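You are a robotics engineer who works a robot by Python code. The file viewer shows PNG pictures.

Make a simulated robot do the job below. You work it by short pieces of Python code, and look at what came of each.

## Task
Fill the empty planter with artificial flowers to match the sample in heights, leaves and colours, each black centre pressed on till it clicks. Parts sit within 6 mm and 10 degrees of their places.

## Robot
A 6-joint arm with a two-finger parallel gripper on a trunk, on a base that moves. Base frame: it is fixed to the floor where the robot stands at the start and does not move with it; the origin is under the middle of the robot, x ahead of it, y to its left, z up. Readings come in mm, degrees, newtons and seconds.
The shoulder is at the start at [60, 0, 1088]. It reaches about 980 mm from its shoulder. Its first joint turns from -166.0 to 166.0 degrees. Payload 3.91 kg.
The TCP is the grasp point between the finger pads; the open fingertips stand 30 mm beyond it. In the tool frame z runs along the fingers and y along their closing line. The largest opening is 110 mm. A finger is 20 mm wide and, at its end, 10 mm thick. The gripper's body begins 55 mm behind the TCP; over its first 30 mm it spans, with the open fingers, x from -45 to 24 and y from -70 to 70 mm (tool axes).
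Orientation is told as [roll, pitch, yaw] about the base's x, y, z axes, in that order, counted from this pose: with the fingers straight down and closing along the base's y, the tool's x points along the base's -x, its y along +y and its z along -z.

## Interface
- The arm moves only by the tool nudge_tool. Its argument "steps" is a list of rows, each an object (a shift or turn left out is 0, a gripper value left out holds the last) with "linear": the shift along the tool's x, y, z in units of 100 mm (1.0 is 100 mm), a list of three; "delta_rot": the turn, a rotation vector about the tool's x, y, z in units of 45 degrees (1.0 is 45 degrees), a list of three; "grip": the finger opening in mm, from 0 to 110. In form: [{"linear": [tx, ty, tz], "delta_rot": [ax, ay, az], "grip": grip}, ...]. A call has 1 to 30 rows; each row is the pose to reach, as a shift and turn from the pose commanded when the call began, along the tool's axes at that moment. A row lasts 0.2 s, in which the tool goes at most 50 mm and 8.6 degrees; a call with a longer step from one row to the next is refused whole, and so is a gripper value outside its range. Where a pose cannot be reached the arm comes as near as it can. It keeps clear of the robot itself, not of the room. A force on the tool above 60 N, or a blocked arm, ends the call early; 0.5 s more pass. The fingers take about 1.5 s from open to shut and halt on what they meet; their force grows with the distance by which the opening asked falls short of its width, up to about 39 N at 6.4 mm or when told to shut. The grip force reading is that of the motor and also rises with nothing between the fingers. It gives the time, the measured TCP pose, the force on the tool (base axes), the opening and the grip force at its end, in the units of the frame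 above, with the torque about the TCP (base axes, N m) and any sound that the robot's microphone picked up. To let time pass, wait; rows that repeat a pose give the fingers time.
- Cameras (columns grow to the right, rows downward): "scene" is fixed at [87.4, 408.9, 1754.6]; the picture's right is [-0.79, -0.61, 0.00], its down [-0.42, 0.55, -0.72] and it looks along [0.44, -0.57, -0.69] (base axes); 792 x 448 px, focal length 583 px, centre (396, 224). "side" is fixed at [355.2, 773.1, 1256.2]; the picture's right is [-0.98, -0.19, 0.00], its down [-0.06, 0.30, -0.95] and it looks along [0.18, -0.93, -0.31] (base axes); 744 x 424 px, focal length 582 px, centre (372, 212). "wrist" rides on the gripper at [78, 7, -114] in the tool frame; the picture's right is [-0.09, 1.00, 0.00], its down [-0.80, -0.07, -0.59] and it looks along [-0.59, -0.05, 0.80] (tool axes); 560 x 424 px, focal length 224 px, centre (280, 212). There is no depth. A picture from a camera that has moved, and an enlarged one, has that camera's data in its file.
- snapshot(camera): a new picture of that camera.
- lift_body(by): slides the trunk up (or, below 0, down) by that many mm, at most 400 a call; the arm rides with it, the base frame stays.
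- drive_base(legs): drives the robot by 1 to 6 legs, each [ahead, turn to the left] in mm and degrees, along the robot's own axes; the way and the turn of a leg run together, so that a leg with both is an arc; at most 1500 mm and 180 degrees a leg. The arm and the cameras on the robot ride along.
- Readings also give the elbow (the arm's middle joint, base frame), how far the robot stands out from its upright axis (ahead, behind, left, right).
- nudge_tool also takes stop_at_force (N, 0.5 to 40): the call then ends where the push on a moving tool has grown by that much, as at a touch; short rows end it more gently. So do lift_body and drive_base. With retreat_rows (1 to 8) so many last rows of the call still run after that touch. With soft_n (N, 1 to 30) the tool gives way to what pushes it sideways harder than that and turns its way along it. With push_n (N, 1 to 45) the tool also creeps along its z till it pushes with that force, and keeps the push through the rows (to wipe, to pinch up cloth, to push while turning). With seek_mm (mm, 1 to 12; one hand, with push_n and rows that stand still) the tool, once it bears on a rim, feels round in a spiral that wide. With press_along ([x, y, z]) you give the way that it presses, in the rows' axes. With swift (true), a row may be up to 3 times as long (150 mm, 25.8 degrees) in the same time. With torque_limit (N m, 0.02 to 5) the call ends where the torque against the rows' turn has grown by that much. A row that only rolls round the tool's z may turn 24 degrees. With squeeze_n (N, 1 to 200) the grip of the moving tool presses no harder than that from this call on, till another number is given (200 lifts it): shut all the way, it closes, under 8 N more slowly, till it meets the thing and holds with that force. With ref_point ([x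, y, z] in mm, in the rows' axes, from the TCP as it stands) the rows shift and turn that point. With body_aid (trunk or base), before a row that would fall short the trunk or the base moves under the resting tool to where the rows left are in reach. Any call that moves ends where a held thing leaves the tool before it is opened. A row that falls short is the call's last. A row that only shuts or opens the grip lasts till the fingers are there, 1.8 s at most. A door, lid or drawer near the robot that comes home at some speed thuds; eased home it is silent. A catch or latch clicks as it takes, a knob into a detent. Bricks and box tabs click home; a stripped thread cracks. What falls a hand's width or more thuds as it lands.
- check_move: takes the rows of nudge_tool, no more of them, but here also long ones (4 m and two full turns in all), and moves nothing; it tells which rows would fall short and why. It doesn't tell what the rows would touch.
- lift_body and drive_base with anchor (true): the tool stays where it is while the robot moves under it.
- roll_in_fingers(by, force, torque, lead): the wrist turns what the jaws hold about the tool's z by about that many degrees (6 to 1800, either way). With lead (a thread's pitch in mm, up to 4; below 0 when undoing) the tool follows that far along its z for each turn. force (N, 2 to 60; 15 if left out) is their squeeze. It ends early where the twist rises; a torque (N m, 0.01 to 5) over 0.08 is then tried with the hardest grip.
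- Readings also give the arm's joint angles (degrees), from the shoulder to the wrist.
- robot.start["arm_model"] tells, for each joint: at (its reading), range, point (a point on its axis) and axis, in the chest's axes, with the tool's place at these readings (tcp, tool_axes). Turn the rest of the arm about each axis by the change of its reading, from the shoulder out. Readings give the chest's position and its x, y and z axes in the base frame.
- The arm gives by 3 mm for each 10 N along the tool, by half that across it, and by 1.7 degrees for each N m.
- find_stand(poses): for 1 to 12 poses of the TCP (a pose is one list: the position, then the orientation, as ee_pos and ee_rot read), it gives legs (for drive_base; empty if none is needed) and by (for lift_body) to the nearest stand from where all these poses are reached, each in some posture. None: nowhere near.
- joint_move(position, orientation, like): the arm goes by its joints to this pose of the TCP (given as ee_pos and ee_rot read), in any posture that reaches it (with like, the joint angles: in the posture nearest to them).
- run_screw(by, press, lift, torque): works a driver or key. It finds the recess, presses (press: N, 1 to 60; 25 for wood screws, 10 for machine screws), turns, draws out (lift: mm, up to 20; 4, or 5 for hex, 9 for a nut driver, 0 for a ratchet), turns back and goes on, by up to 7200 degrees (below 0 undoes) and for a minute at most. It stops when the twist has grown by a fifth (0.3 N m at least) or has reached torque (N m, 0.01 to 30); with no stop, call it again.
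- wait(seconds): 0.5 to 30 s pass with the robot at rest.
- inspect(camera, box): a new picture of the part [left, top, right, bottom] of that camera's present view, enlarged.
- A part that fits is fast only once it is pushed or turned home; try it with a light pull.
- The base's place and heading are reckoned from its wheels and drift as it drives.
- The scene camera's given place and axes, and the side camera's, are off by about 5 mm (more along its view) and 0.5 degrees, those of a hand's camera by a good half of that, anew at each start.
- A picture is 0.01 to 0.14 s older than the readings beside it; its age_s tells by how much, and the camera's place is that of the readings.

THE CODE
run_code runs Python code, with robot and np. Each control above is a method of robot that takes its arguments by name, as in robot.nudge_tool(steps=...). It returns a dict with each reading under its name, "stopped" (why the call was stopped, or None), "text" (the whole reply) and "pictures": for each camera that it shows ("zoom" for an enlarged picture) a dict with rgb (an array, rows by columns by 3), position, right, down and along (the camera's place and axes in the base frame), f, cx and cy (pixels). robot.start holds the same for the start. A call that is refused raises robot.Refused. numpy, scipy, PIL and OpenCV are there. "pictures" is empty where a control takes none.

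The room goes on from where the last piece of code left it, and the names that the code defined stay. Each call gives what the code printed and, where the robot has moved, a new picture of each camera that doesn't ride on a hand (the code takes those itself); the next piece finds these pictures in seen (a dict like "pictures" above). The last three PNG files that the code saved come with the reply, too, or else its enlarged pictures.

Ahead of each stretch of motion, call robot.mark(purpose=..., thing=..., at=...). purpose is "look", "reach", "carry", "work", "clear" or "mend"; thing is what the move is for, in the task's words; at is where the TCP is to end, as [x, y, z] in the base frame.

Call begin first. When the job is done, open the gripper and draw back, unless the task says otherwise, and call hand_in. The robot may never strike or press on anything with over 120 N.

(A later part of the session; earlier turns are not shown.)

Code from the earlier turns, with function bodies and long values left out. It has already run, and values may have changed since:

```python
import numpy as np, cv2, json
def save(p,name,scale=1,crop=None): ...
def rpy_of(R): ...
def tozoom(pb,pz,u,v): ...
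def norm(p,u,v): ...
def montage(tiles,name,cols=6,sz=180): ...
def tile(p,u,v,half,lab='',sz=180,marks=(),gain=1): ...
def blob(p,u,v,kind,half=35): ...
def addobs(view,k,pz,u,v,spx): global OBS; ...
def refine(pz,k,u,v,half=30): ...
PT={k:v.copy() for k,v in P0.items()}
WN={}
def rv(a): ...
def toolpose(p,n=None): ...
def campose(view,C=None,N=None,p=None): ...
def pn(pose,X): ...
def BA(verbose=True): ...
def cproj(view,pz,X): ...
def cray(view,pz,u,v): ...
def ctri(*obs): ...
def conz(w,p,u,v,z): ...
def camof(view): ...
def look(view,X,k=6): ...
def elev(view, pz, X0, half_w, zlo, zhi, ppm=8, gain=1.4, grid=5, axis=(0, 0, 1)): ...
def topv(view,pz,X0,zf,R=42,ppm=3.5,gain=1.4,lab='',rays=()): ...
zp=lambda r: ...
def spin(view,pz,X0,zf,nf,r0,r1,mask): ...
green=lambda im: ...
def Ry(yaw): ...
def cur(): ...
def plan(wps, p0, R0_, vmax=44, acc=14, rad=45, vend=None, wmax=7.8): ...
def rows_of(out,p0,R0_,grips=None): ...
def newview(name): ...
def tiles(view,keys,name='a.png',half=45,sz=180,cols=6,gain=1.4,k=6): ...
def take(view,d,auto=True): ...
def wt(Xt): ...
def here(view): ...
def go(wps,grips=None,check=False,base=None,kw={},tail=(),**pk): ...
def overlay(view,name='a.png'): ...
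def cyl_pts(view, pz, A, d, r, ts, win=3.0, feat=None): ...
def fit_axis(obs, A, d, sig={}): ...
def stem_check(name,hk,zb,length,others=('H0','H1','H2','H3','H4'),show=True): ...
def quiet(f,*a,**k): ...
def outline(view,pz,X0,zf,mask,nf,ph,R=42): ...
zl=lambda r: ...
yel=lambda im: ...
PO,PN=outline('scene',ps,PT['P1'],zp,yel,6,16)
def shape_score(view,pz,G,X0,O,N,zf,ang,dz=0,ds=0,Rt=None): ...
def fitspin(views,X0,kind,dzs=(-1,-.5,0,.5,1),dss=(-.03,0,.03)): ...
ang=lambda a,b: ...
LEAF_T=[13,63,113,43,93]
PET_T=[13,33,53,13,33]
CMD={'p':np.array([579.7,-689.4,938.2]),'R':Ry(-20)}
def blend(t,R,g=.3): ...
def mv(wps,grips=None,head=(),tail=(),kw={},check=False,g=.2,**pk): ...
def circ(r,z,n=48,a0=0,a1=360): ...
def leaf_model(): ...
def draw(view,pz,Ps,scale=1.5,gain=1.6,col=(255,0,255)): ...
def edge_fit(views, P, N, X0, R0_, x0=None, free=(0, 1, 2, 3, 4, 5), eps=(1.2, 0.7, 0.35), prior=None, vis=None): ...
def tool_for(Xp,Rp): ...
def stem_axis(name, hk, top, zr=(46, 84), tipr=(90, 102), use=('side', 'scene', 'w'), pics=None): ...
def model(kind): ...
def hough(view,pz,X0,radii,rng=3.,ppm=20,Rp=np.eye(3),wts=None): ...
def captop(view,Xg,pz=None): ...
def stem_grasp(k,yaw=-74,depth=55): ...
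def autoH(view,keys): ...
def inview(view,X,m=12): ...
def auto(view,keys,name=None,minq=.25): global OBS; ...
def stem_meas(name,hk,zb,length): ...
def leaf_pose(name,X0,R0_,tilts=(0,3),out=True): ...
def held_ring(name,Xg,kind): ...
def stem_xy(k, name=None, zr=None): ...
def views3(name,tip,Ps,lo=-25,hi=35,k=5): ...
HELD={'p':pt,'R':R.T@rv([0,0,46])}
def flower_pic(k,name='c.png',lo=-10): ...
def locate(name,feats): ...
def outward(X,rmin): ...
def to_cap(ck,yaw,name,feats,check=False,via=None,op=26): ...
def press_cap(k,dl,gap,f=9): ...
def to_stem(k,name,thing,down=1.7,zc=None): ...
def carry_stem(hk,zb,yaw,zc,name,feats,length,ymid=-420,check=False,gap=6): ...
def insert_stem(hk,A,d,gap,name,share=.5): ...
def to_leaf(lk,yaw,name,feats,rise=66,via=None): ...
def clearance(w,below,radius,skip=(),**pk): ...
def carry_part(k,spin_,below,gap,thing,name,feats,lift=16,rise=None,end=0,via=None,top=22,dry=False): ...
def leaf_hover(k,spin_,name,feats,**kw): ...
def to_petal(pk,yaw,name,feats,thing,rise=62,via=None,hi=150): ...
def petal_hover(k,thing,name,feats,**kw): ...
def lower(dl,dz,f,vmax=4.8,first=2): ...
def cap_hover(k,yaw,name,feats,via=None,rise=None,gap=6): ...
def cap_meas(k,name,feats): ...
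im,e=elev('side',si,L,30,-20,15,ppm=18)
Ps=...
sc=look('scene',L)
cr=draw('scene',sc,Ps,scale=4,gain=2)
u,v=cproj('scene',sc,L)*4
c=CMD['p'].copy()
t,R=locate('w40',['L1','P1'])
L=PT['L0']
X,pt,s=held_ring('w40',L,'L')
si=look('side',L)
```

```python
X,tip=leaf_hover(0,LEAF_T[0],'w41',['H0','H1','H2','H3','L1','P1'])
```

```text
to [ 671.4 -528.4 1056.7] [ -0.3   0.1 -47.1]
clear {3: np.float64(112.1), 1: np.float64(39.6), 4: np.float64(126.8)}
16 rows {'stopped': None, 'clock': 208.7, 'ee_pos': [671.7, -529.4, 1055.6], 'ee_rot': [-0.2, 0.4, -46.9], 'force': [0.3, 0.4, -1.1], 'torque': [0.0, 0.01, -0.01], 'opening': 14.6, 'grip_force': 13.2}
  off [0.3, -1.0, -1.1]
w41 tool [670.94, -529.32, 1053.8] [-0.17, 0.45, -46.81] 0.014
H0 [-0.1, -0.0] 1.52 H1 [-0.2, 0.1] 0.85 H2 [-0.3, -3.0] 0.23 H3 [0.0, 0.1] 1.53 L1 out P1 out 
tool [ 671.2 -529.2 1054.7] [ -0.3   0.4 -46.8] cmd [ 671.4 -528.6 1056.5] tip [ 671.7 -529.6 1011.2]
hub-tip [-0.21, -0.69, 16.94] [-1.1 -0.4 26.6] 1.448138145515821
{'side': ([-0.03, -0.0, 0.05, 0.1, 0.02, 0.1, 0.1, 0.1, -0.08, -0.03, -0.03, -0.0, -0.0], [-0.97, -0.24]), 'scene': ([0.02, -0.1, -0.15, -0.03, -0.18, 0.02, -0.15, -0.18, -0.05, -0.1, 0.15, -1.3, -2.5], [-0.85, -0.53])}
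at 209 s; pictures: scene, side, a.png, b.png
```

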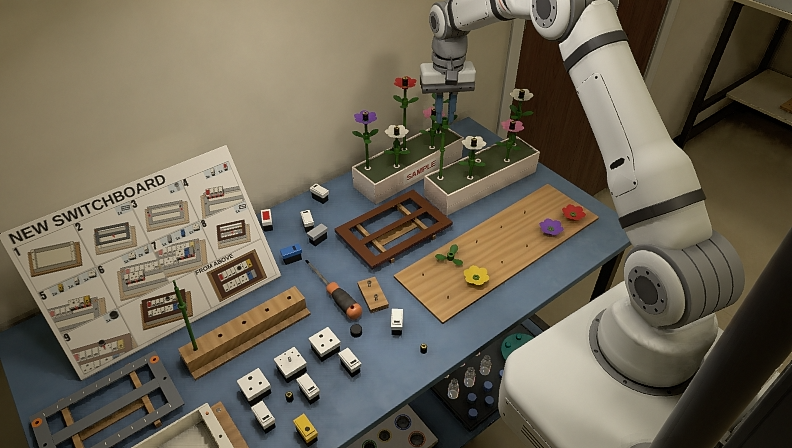

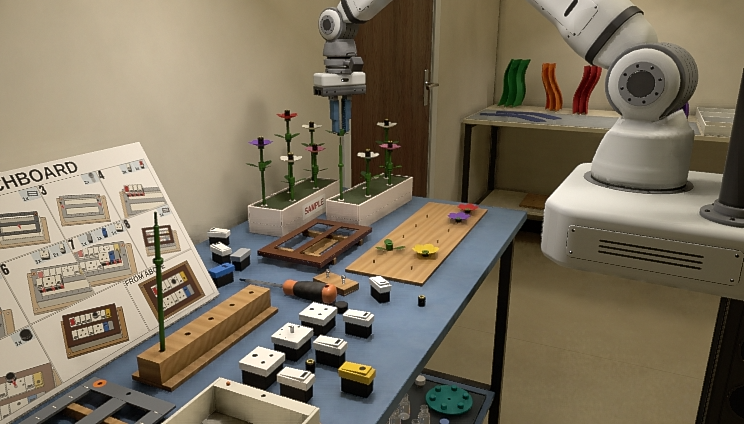

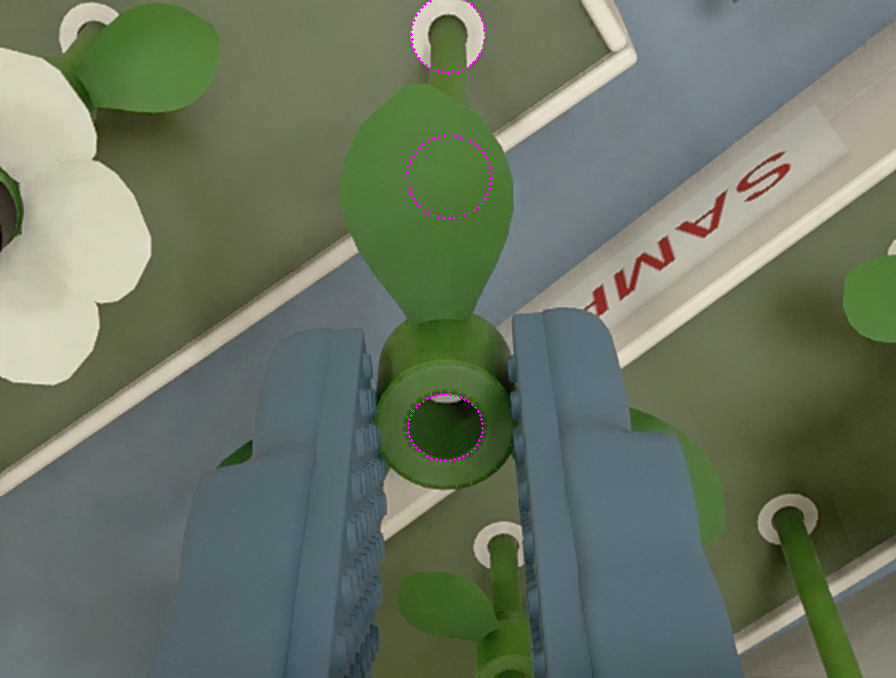

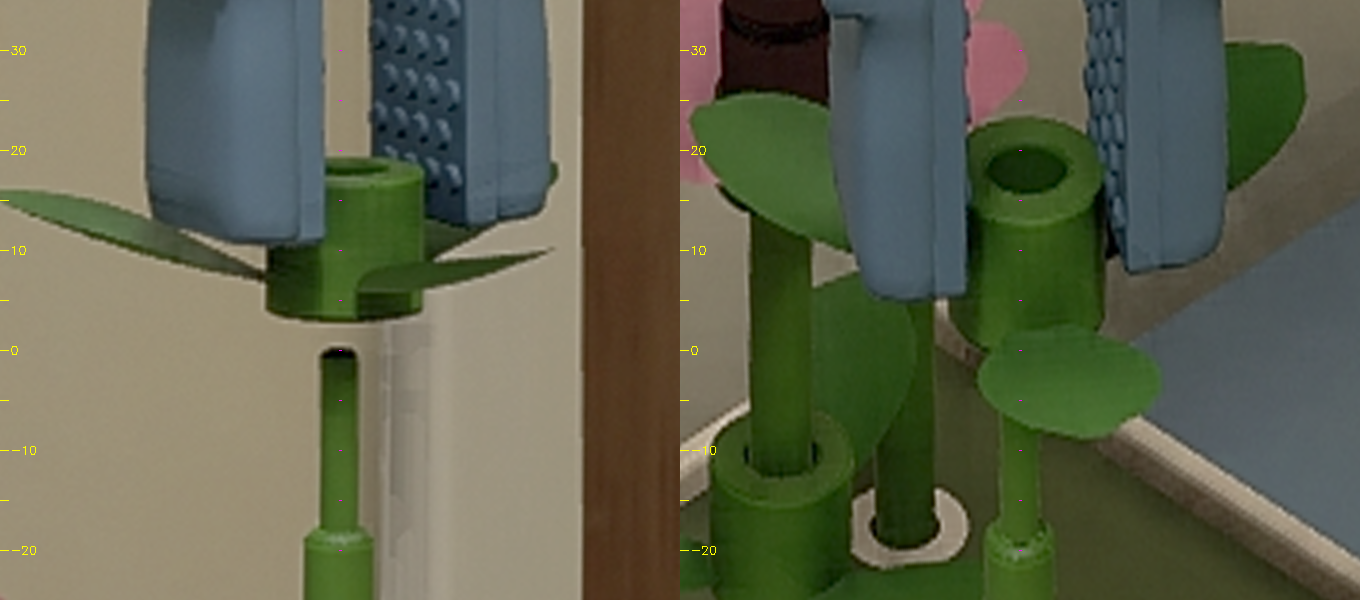

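```python
r=lower([.3,.4],67.2,3);flower_pic(0)
```

```text
18 rows {'stopped': None, 'clock': 212.7, 'ee_pos': [671.4, -529.5, 988.6], 'ee_rot': [-0.2, 0.4, -46.9], 'force': [0.2, -0.2, 0.8], 'torque': [-0.02, -0.02, -0.02], 'opening': 14.6, 'grip_force': 13.5}
  off [-0.3, -1.3, -0.7]
at 213 s; pictures: scene, side, c.png
```

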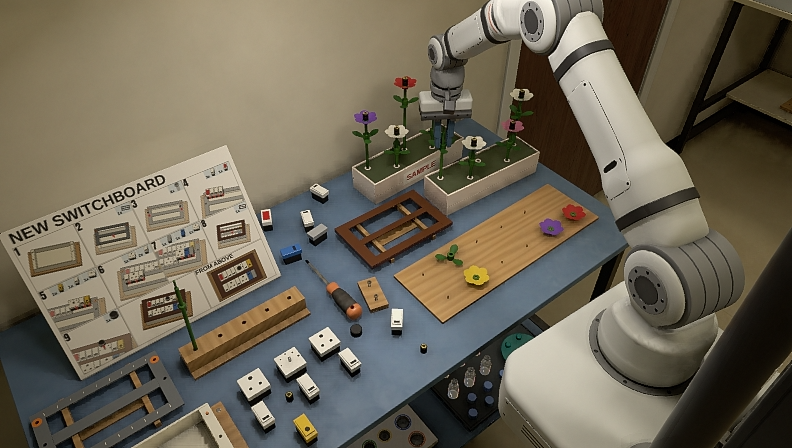

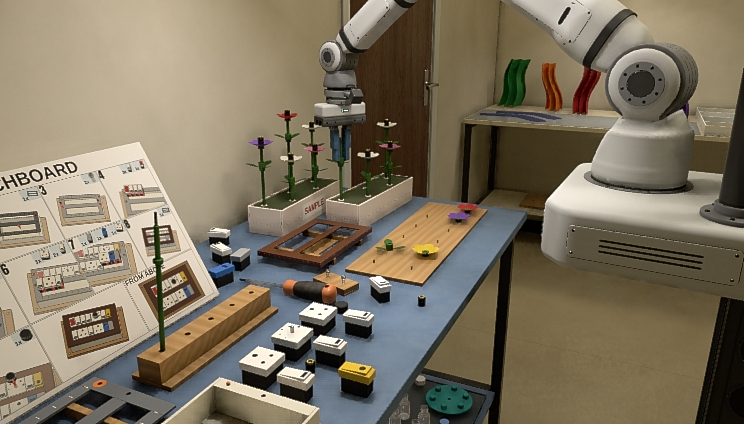

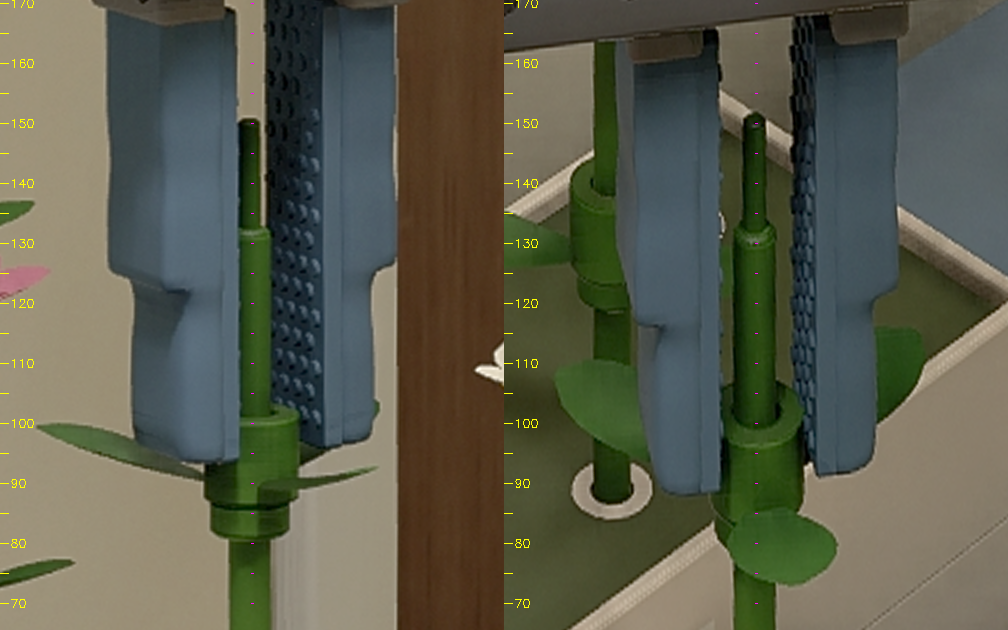

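```python
blend(*cur(),.4)
to_petal('P4',-44,'w42',['P5','P1','L1'],'purple petals',hi=175,rise=64);flower_pic(0)
```

```text
clear {3: np.float64(67.1), 1: np.float64(-1.4), 4: np.float64(98.7)}
21 rows {'stopped': None, 'clock': 219.0, 'ee_pos': [395.7, -579.2, 842.5], 'ee_rot': [0.0, -0.1, -44.1], 'force': [0.0, 1.0, 0.8], 'torque': [0.0, 0.0, -0.01], 'opening': 49.3, 'grip_force': 10.8}
  off [1.7, 1.0, -0.5]
w42 tool [395.3, -579.87, 842.25] [-0.01, -0.18, -43.99] 0.032
P5 out P1 out L1 out 
tool [ 395.3 -579.9  842.2] [ -0.   -0.2 -44. ] hub in tool [-0.  -0.4 27.1] 1.8737005369600306 moved [ 1.1 -0.1  0. ] cmd [ 394.3 -580.   842.9]
at 219 s; pictures: scene, side, a.png, c.png
```

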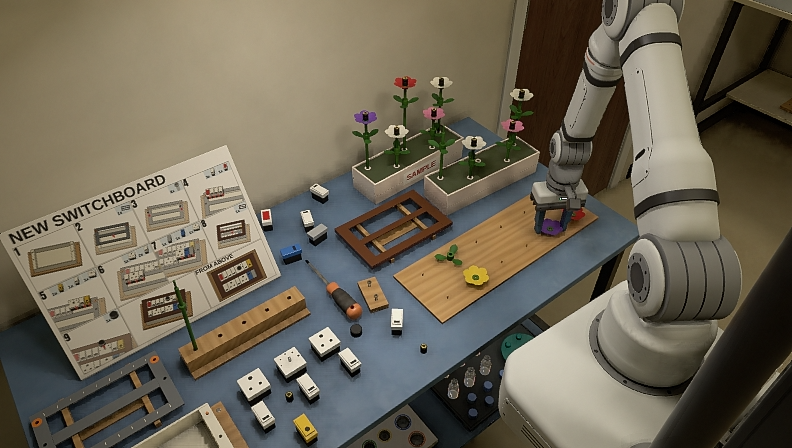

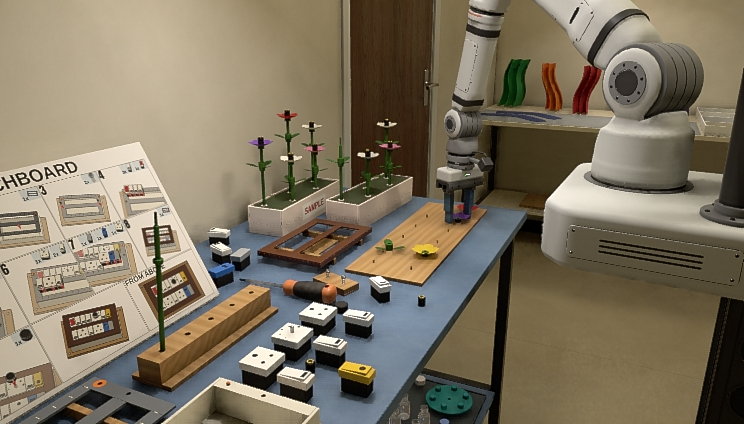

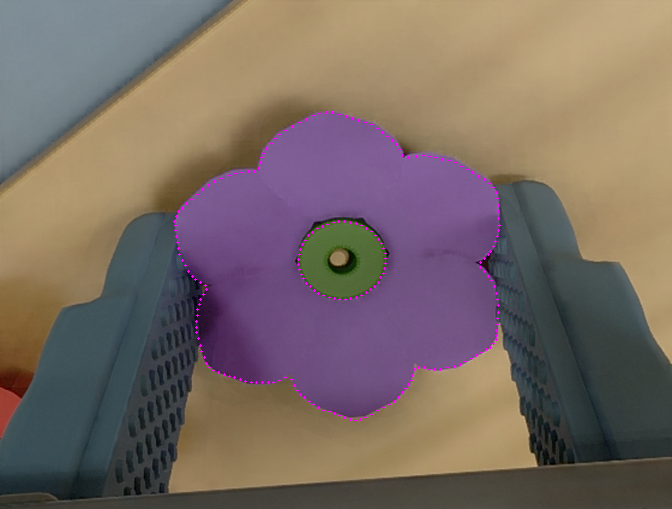

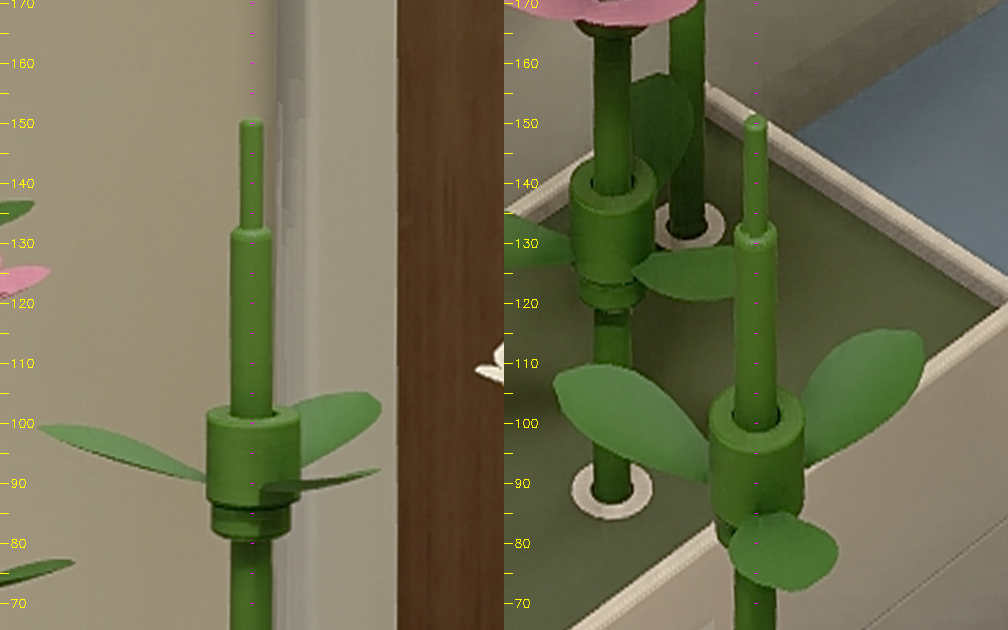

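```python
def petal_hover(k,thing,name,feats,**kw):
    t,R,tip=carry_part(k,PET_T[k],9,5,thing,name,feats,end=23,**kw)
    X,pt,s=held_ring(name,t+R@HELD['p'],'P');print('hub-tip',np.round(X-tip,2).tolist(),pt,s);print(stem_xy(k))
    h=PT['H%d'%k];q=np.c_[PO,zp(np.hypot(*PO.T))+.5]@(R@HELD['R']).T
    views3(name,tip,np.vstack([circ(7.3,-.3)[0]+X,q+X,circ(7.7,-50)[0]+tip,circ(7.5,0)[0]+h]),k=3.6);return X,tip
X,tip=petal_hover(0,'purple petals','w43',['H0','H1','H2','H3','L1','P1'])
```

```text
to [ 671.9 -529.2 1052.2] [ -0.   -0.2 -47. ]
clear {3: np.float64(74.9), 1: np.float64(35.1), 4: np.float64(107.0)}
17 rows {'stopped': None, 'clock': 222.9, 'ee_pos': [670.5, -529.8, 1053.3], 'ee_rot': [0.3, -0.2, -47.2], 'force': [0.0, 0.0, -0.5], 'torque': [0.0, -0.02, -0.02], 'opening': 49.3, 'grip_force': 8.2}
  off [-1.4, -0.6, 1.1]
w43 tool [671.61, -528.72, 1052.71] [0.29, -0.25, -47.04] 0.043
H0 [2.5, 2.4] 0.13 H1 [-0.2, 0.1] 0.87 H2 [2.9, -3.0] 0.17 H3 [0.0, 0.0] 1.52 L1 out P1 out 
tool [ 671.5 -528.9 1052.8] [  0.2  -0.3 -47. ] cmd [ 671.6 -529.3 1052.5] tip [ 671.7 -529.6 1011.1]
hub-tip [-0.26, 0.38, 14.67] [-0.  -0.4 27.1] 1.9122436631129711
{'side': ([-0.03, -0.0, -0.0, -0.03, 0.02, 0.1, 0.1, -0.13, -0.08, -0.05, -0.05, -0.03, -0.13], [-0.97, -0.24]), 'scene': ([-0.03, -0.1, -0.2, -0.05, -0.15, -0.03, -0.15, -0.08, -0.0, 0.1, 0.22, 0.05, 0.1], [-0.85, -0.53])}
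at 223 s; pictures: scene, side, a.png, b.png
```

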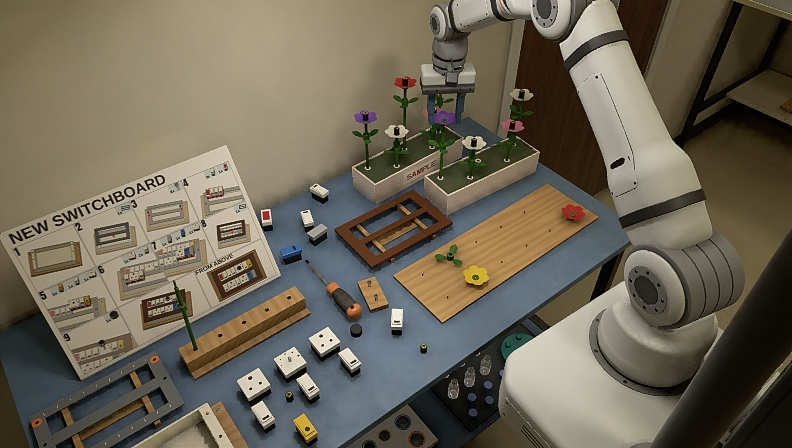

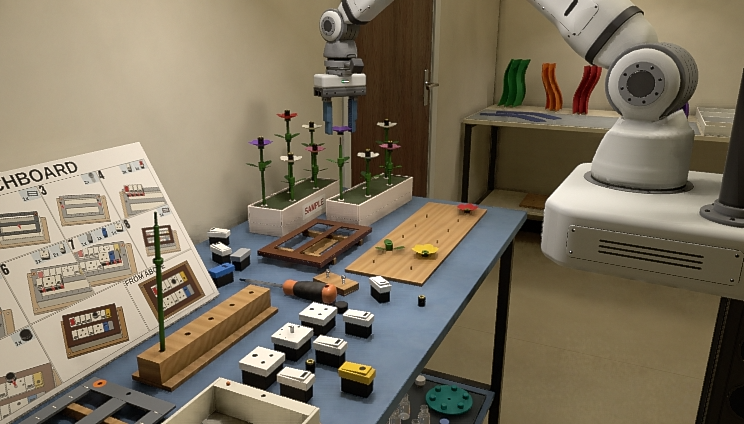

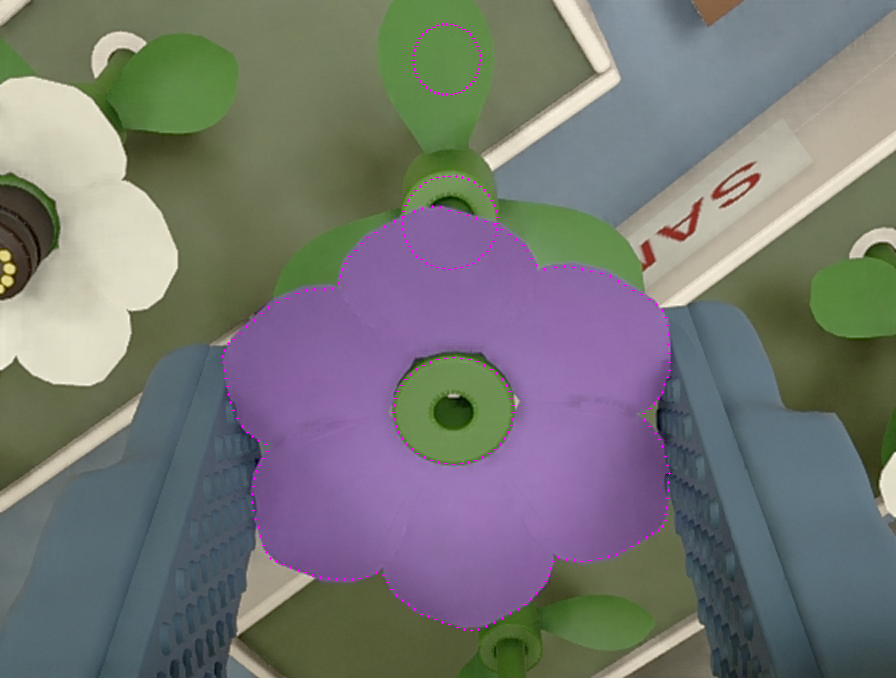

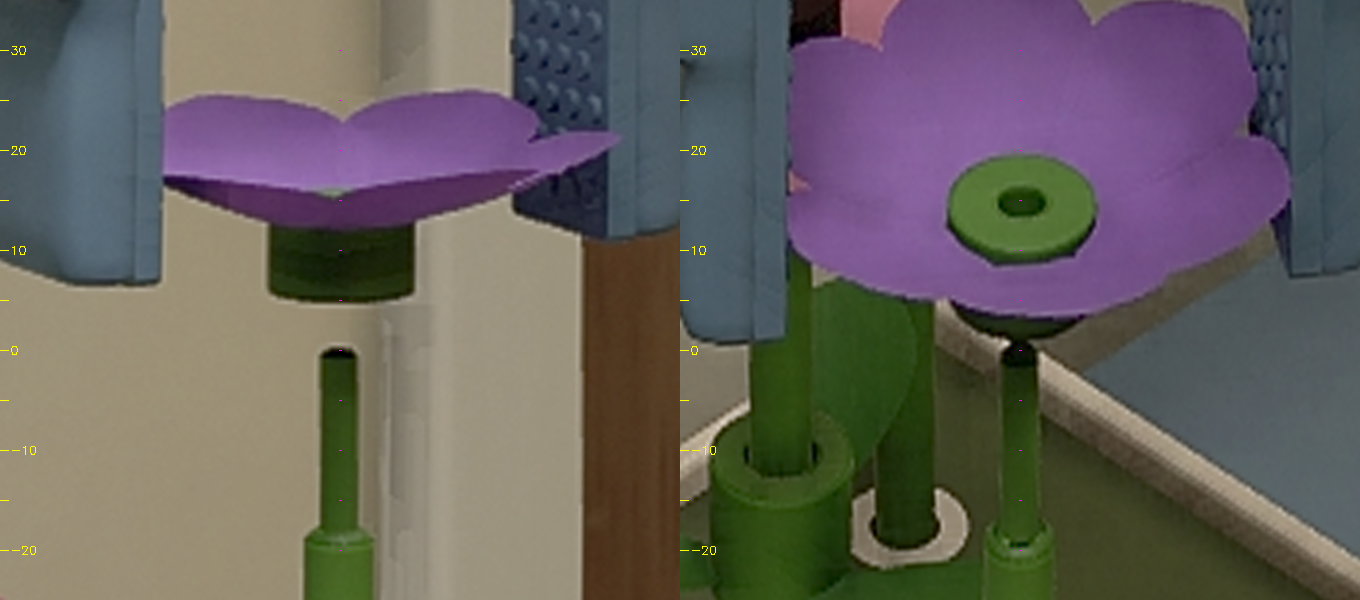

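```python
r=lower([.2,0],23.9,2.5,3.2);flower_pic(0)
```

```text
10 rows {'stopped': "stopped in row 10: the force on the tool changed by as much as was asked; the commanded pose now lies on the row's line, as far along as the tool got", 'clock': 225.5, 'ee_pos': [672.5, -530.6, 1029.8], 'ee_rot': [0.3, -0.1, -47.2], 'force': [0.2, 0.5, 0.9], 'torque': [-0.04, 0.03, -0.02], 'opening': 49.3, 'grip_force': 8.0}
  + stopped in row 10 the force on the tool changed by as much as was asked; the commanded pose now lies on the row's line, as far along as the tool got
at 226 s; pictures: scene, side, c.png
```

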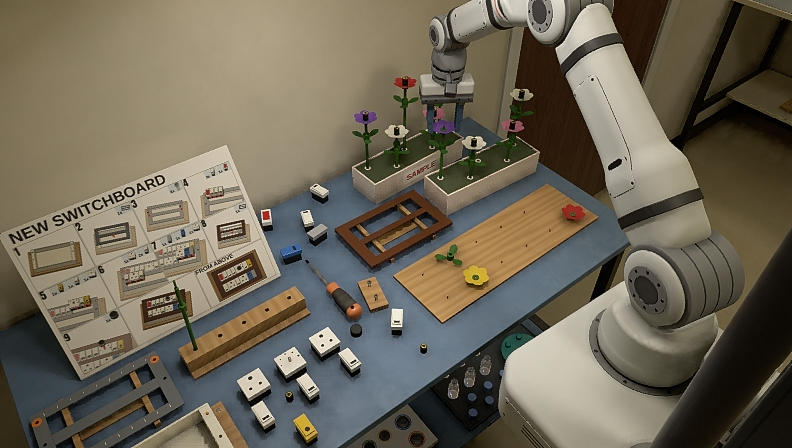

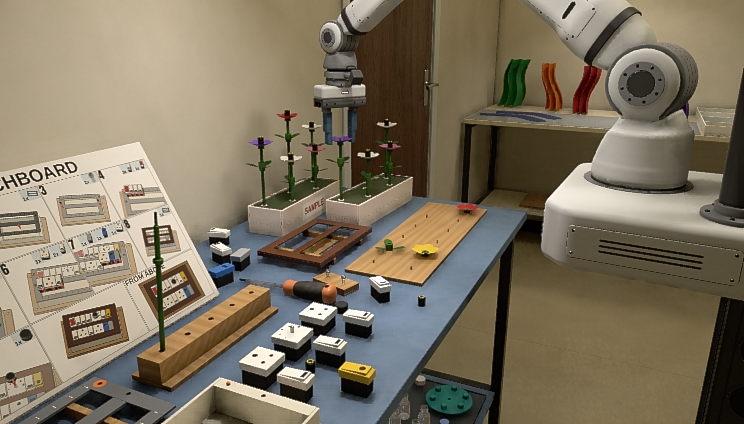

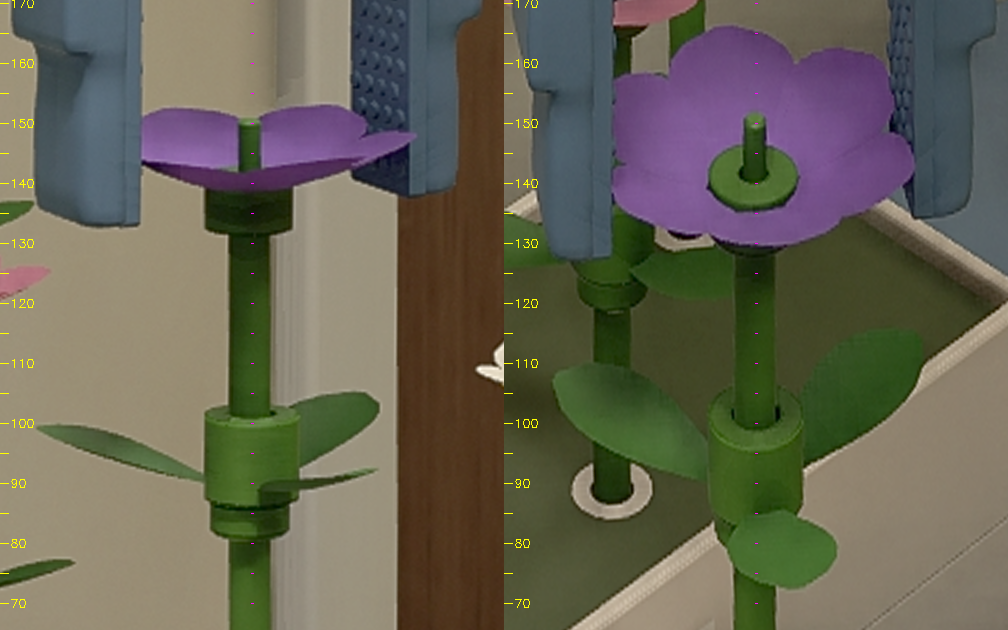

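```python
C=PT['C4'];print(C)
ps=look('scene',C,4);pi=look('side',C,4)
ims=[topv(v,p,np.r_[C[:2],830.5],lambda r:0*r,R=80,ppm=3.5,lab=v) for v,p in(('scene',ps),('side',pi))]
for im in ims:
    for yaw,col in((-14,(255,0,255)),(-104,(0,255,255))):
        Rm=Ry(yaw)
        for sg in(1,-1):
            q=np.array([[-10,sg*11,0],[10,sg*11,0],[10,sg*25,0],[-10,sg*25,0]])@Rm.T;cv2.polylines(im,[np.c_[280+q[:,0]*3.5,280-q[:,1]*3.5].astype(np.int32)],True,col,1)
save(np.hstack(ims),'a.png');save(ps,'b.png');save(pi,'c.png')
```

```text
[567.5  93.4 815.3]
at 226 s; pictures: a.png, b.png, c.png
```

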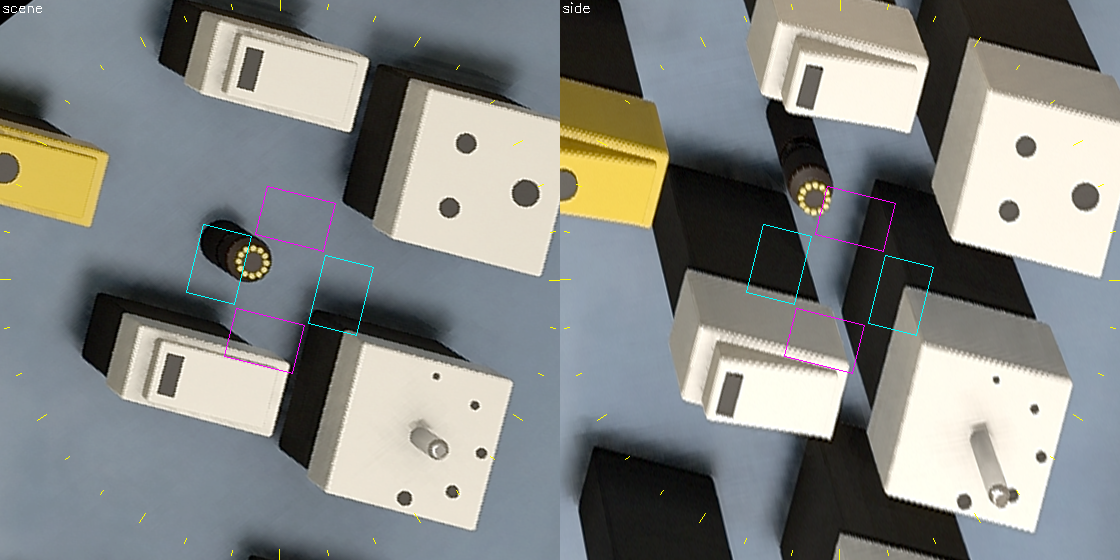

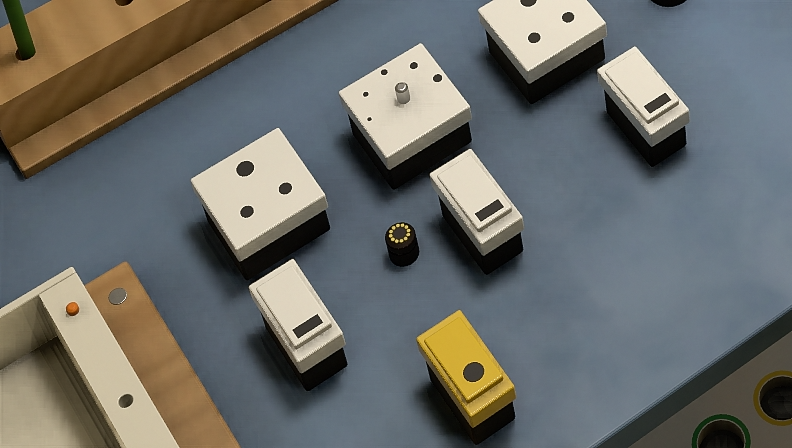

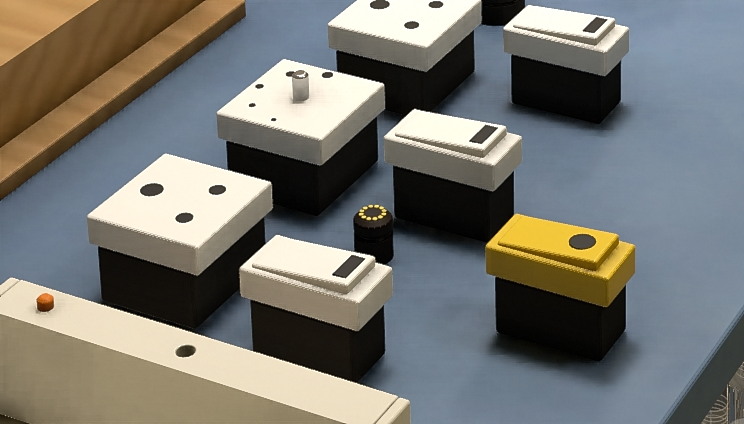

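```python
C=PT['C4'];c=CMD['p'].copy();Rt=CMD['R'];yaw=-87;G=C+Ry(yaw)[:,0]*2.5
w=[(c+[0,0,18],Rt,1),(c+[0,0,48],None,26),(G+[0,0,165],Ry(yaw),70),(G+[0,0,72],Ry(yaw),1),(G+[0,0,19],Ry(yaw))]
mv(w,check=True,vmax=46,acc=9)
robot.mark(purpose='reach',thing='black centre',at=(G+[0,0,19]).tolist())
mv(w,head=[60],grips=[(1.6,21)],tail=[0],vmax=46,acc=9,kw=dict(squeeze_n=32))
name='w44';newview(name);WN[name]=np.zeros(6);t,R=here(name);X,pz=captop(name,C);print('tool',t,rpy_of(R),'cap in tool',R.T@(X-t),'moved',X-C)
HELD['p']=R.T@(X-t);HELD['R']=R.T@rv([0,0,yaw]);save(draw(name,pz,np.vstack([circ(4.1,0,24)[0]+X,circ(6.6,-17.2)[0]+X]),scale=1.2),'a.png');save(look('side',C,4),'b.png');flower_pic(0)
```

```text
26 rows every row is in reach
28 rows {'stopped': None, 'clock': 232.4, 'ee_pos': [566.9, 96.2, 834.2], 'ee_rot': [-0.3, -0.1, -87.1], 'force': [0.3, 1.0, 0.2], 'torque': [-0.02, 0.0, -0.01], 'opening': 12.4, 'grip_force': 29.6}
  off [-0.5, 0.3, -0.1]
w44 tool [567.59, 97.97, 833.54] [-0.33, 0.07, -86.96] 0.042
tool [567.6  98.  833.5] [ -0.3   0.1 -87. ] cap in tool [-2.8 -0.4 18.2] moved [-0.3  1.8  0. ]
at 232 s; pictures: scene, side, a.png, b.png, c.png
```

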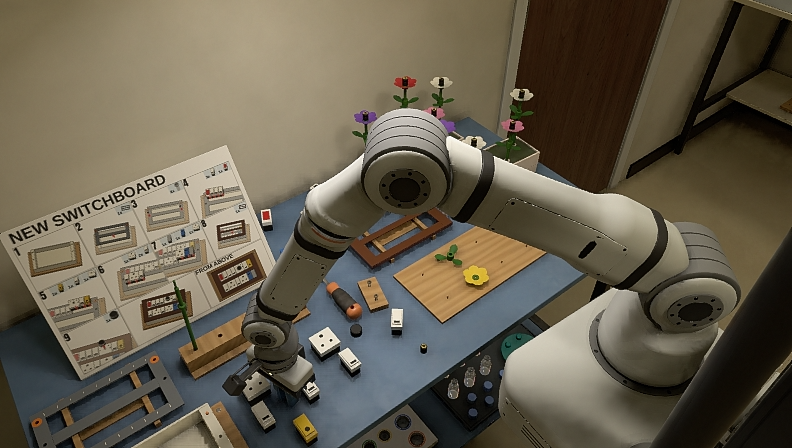

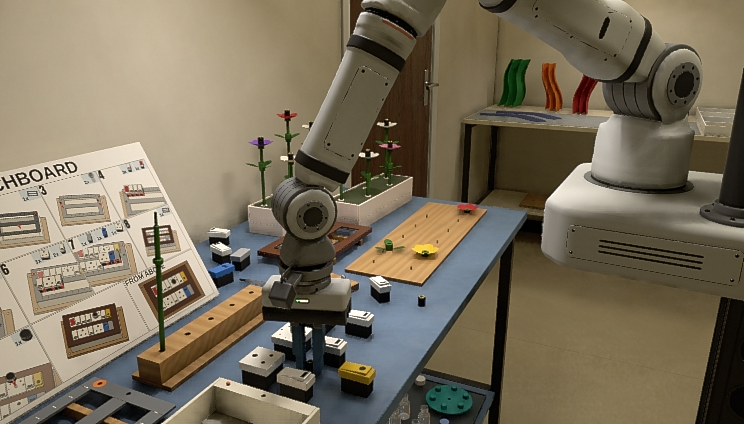

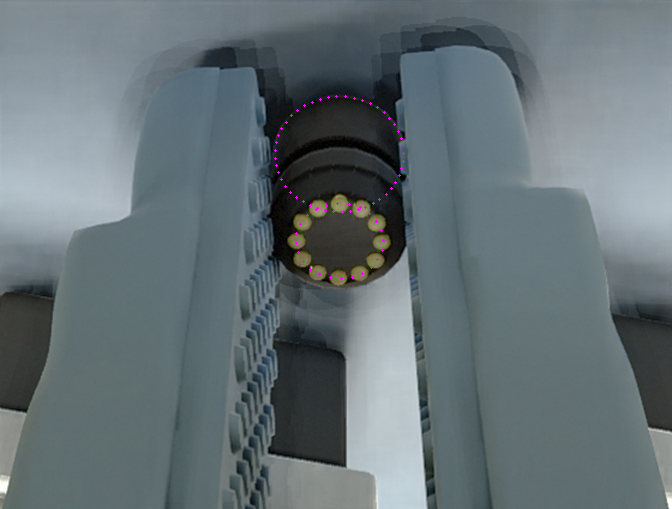

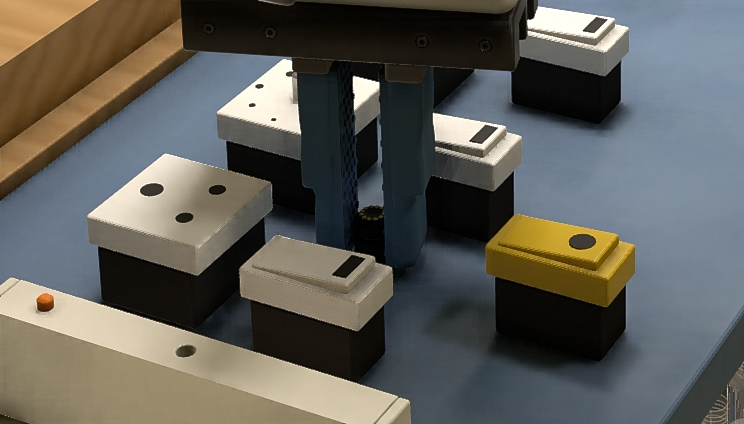

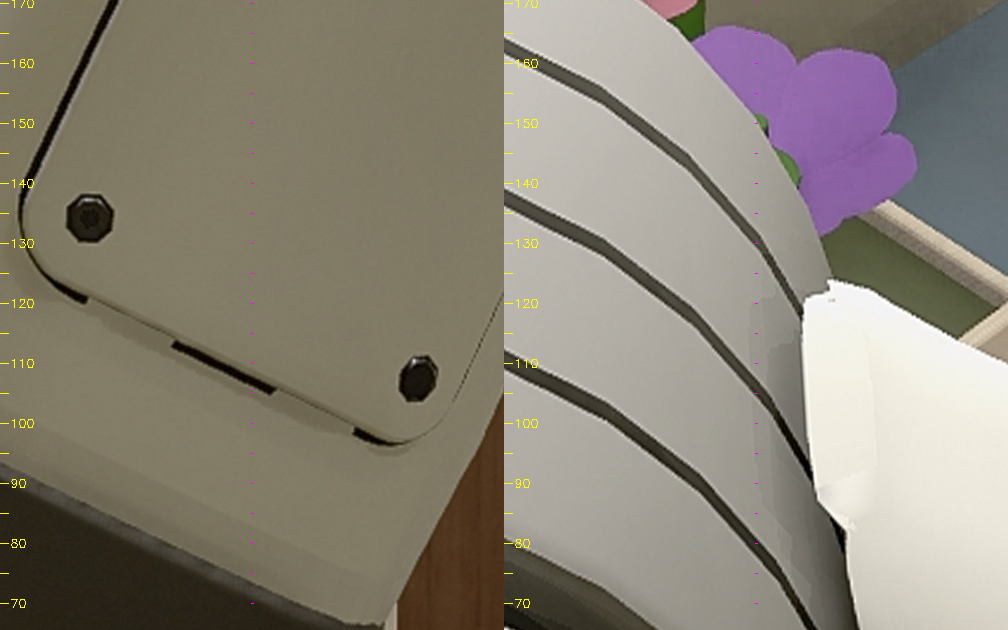

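```python
HELD['p']=np.array([-3.0,-.4,18.6])
X,tip=cap_hover(0,-14,'w45',['H0','H1','H2','H3','L1'],rise=200)
```

```text
clear {3: np.float64(125.9), 1: np.float64(41.7), 4: np.float64(126.0)}
25 rows {'stopped': None, 'clock': 237.9, 'ee_pos': [670.6, -527.5, 1052.9], 'ee_rot': [-0.5, 0.0, -14.2], 'force': [0.2, 0.8, -0.1], 'torque': [-0.01, -0.01, 0.01], 'opening': 12.4, 'grip_force': 29.2}
  off [1.7, 0.9, -0.3]
w45 tool [670.07, -527.65, 1051.82] [-0.47, -0.05, -14.11] 0.037
H0 [0.0, -0.0] 1.14 H1 [-0.1, 0.2] 0.74 H2 [0.3, -0.1] 0.73 H3 [0.0, 0.0] 1.53 L1 out 
tool [ 670.1 -527.4 1052.1] [ -0.5  -0.  -14.1] cmd [ 669.3 -528.2 1053.1] cap-tip [1.35, 0.91, 22.39] [-3.1 -0.3 18.6]
{'side': ([-0.03, -0.0, 0.02, 0.07, 0.07, 0.05, 0.05, 0.02, -2.4, 2.4, 0.02, 0.02, 0.05], [-0.97, -0.24]), 'scene': ([0.12, 0.12, 0.15, 0.05, 0.1, 0.15, 0.2, 0.27, -2.83, 2.95, -0.2, 0.1, 0.15], [-0.85, -0.53])}
tip in wrist [(0.47, 4.45), (0.45, 4.4), (0.42, 4.45)] [-0.35, -0.94, 0.0]
at 238 s; pictures: scene, side, a.png, b.png
```

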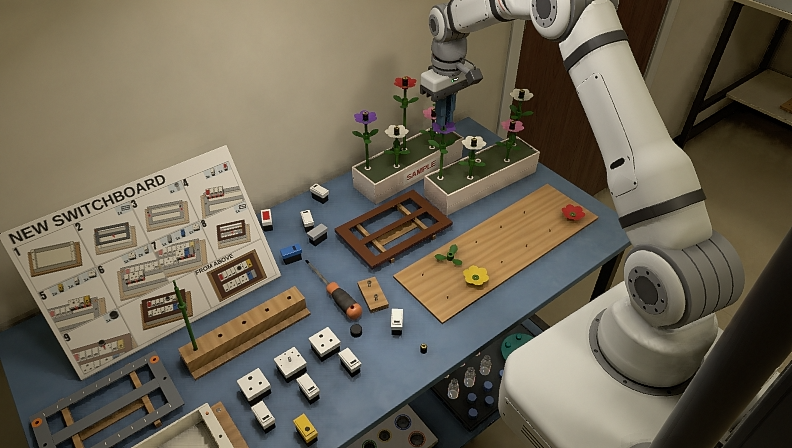

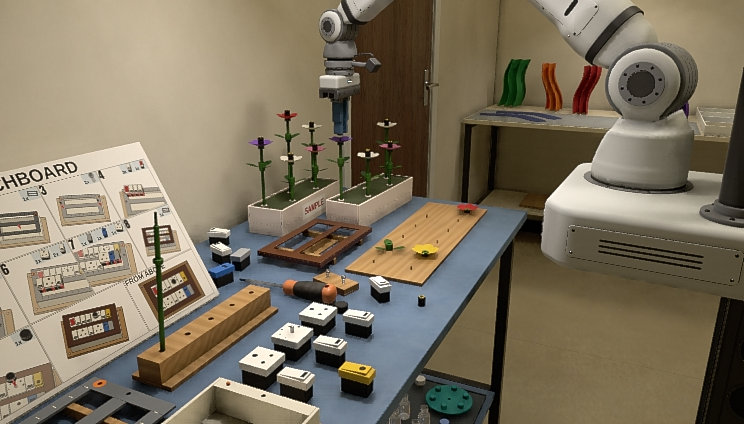

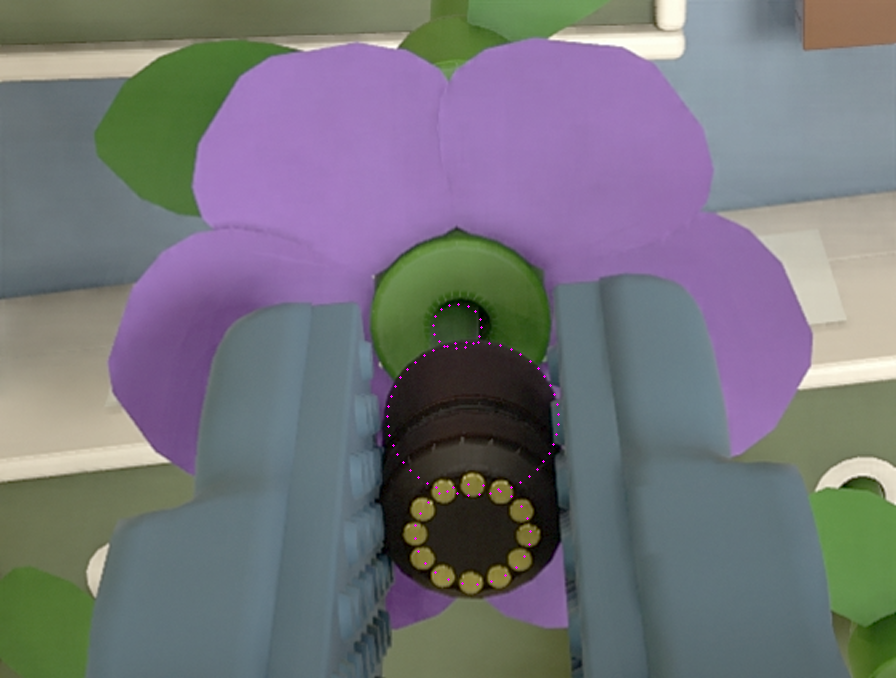

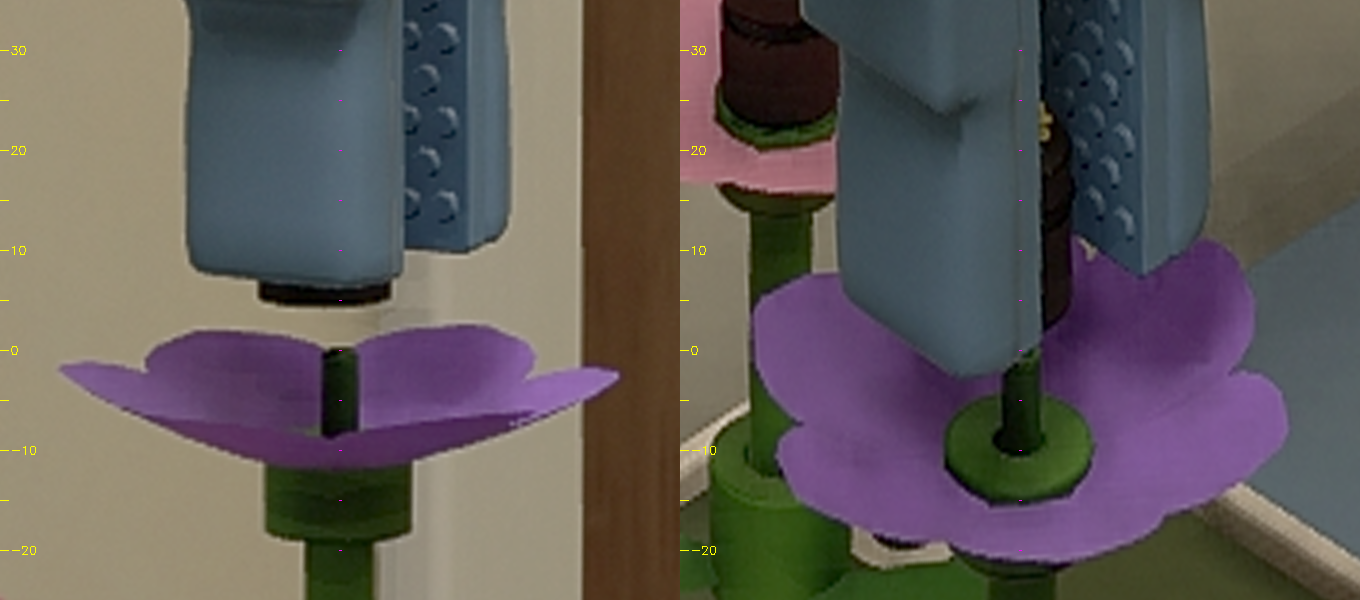

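```python
print(press_cap(0,[-1.0,-.75],5.4,f=8))
```

```text
10 rows {'stopped': None, 'clock': 240.3, 'ee_pos': [668.3, -529.7, 1039.4], 'ee_rot': [-0.4, -0.2, -14.2], 'force': [0.3, 1.1, 6.4], 'torque': [0.06, 0.01, -0.02], 'opening': 12.4, 'grip_force': 29.6}
  + heard snap
  off [0.0, -0.7, 3.9]
4 rows {'stopped': None, 'clock': 241.4, 'ee_pos': [668.9, -529.0, 1040.0], 'ee_rot': [-0.4, 0.0, -14.2], 'force': [-0.8, -0.2, -0.3], 'torque': [0.02, -0.04, -0.03], 'opening': 12.4, 'grip_force': 29.4}
  off [0.6, -0.0, -1.3]
True
at 241 s; pictures: scene, side, b.png
```

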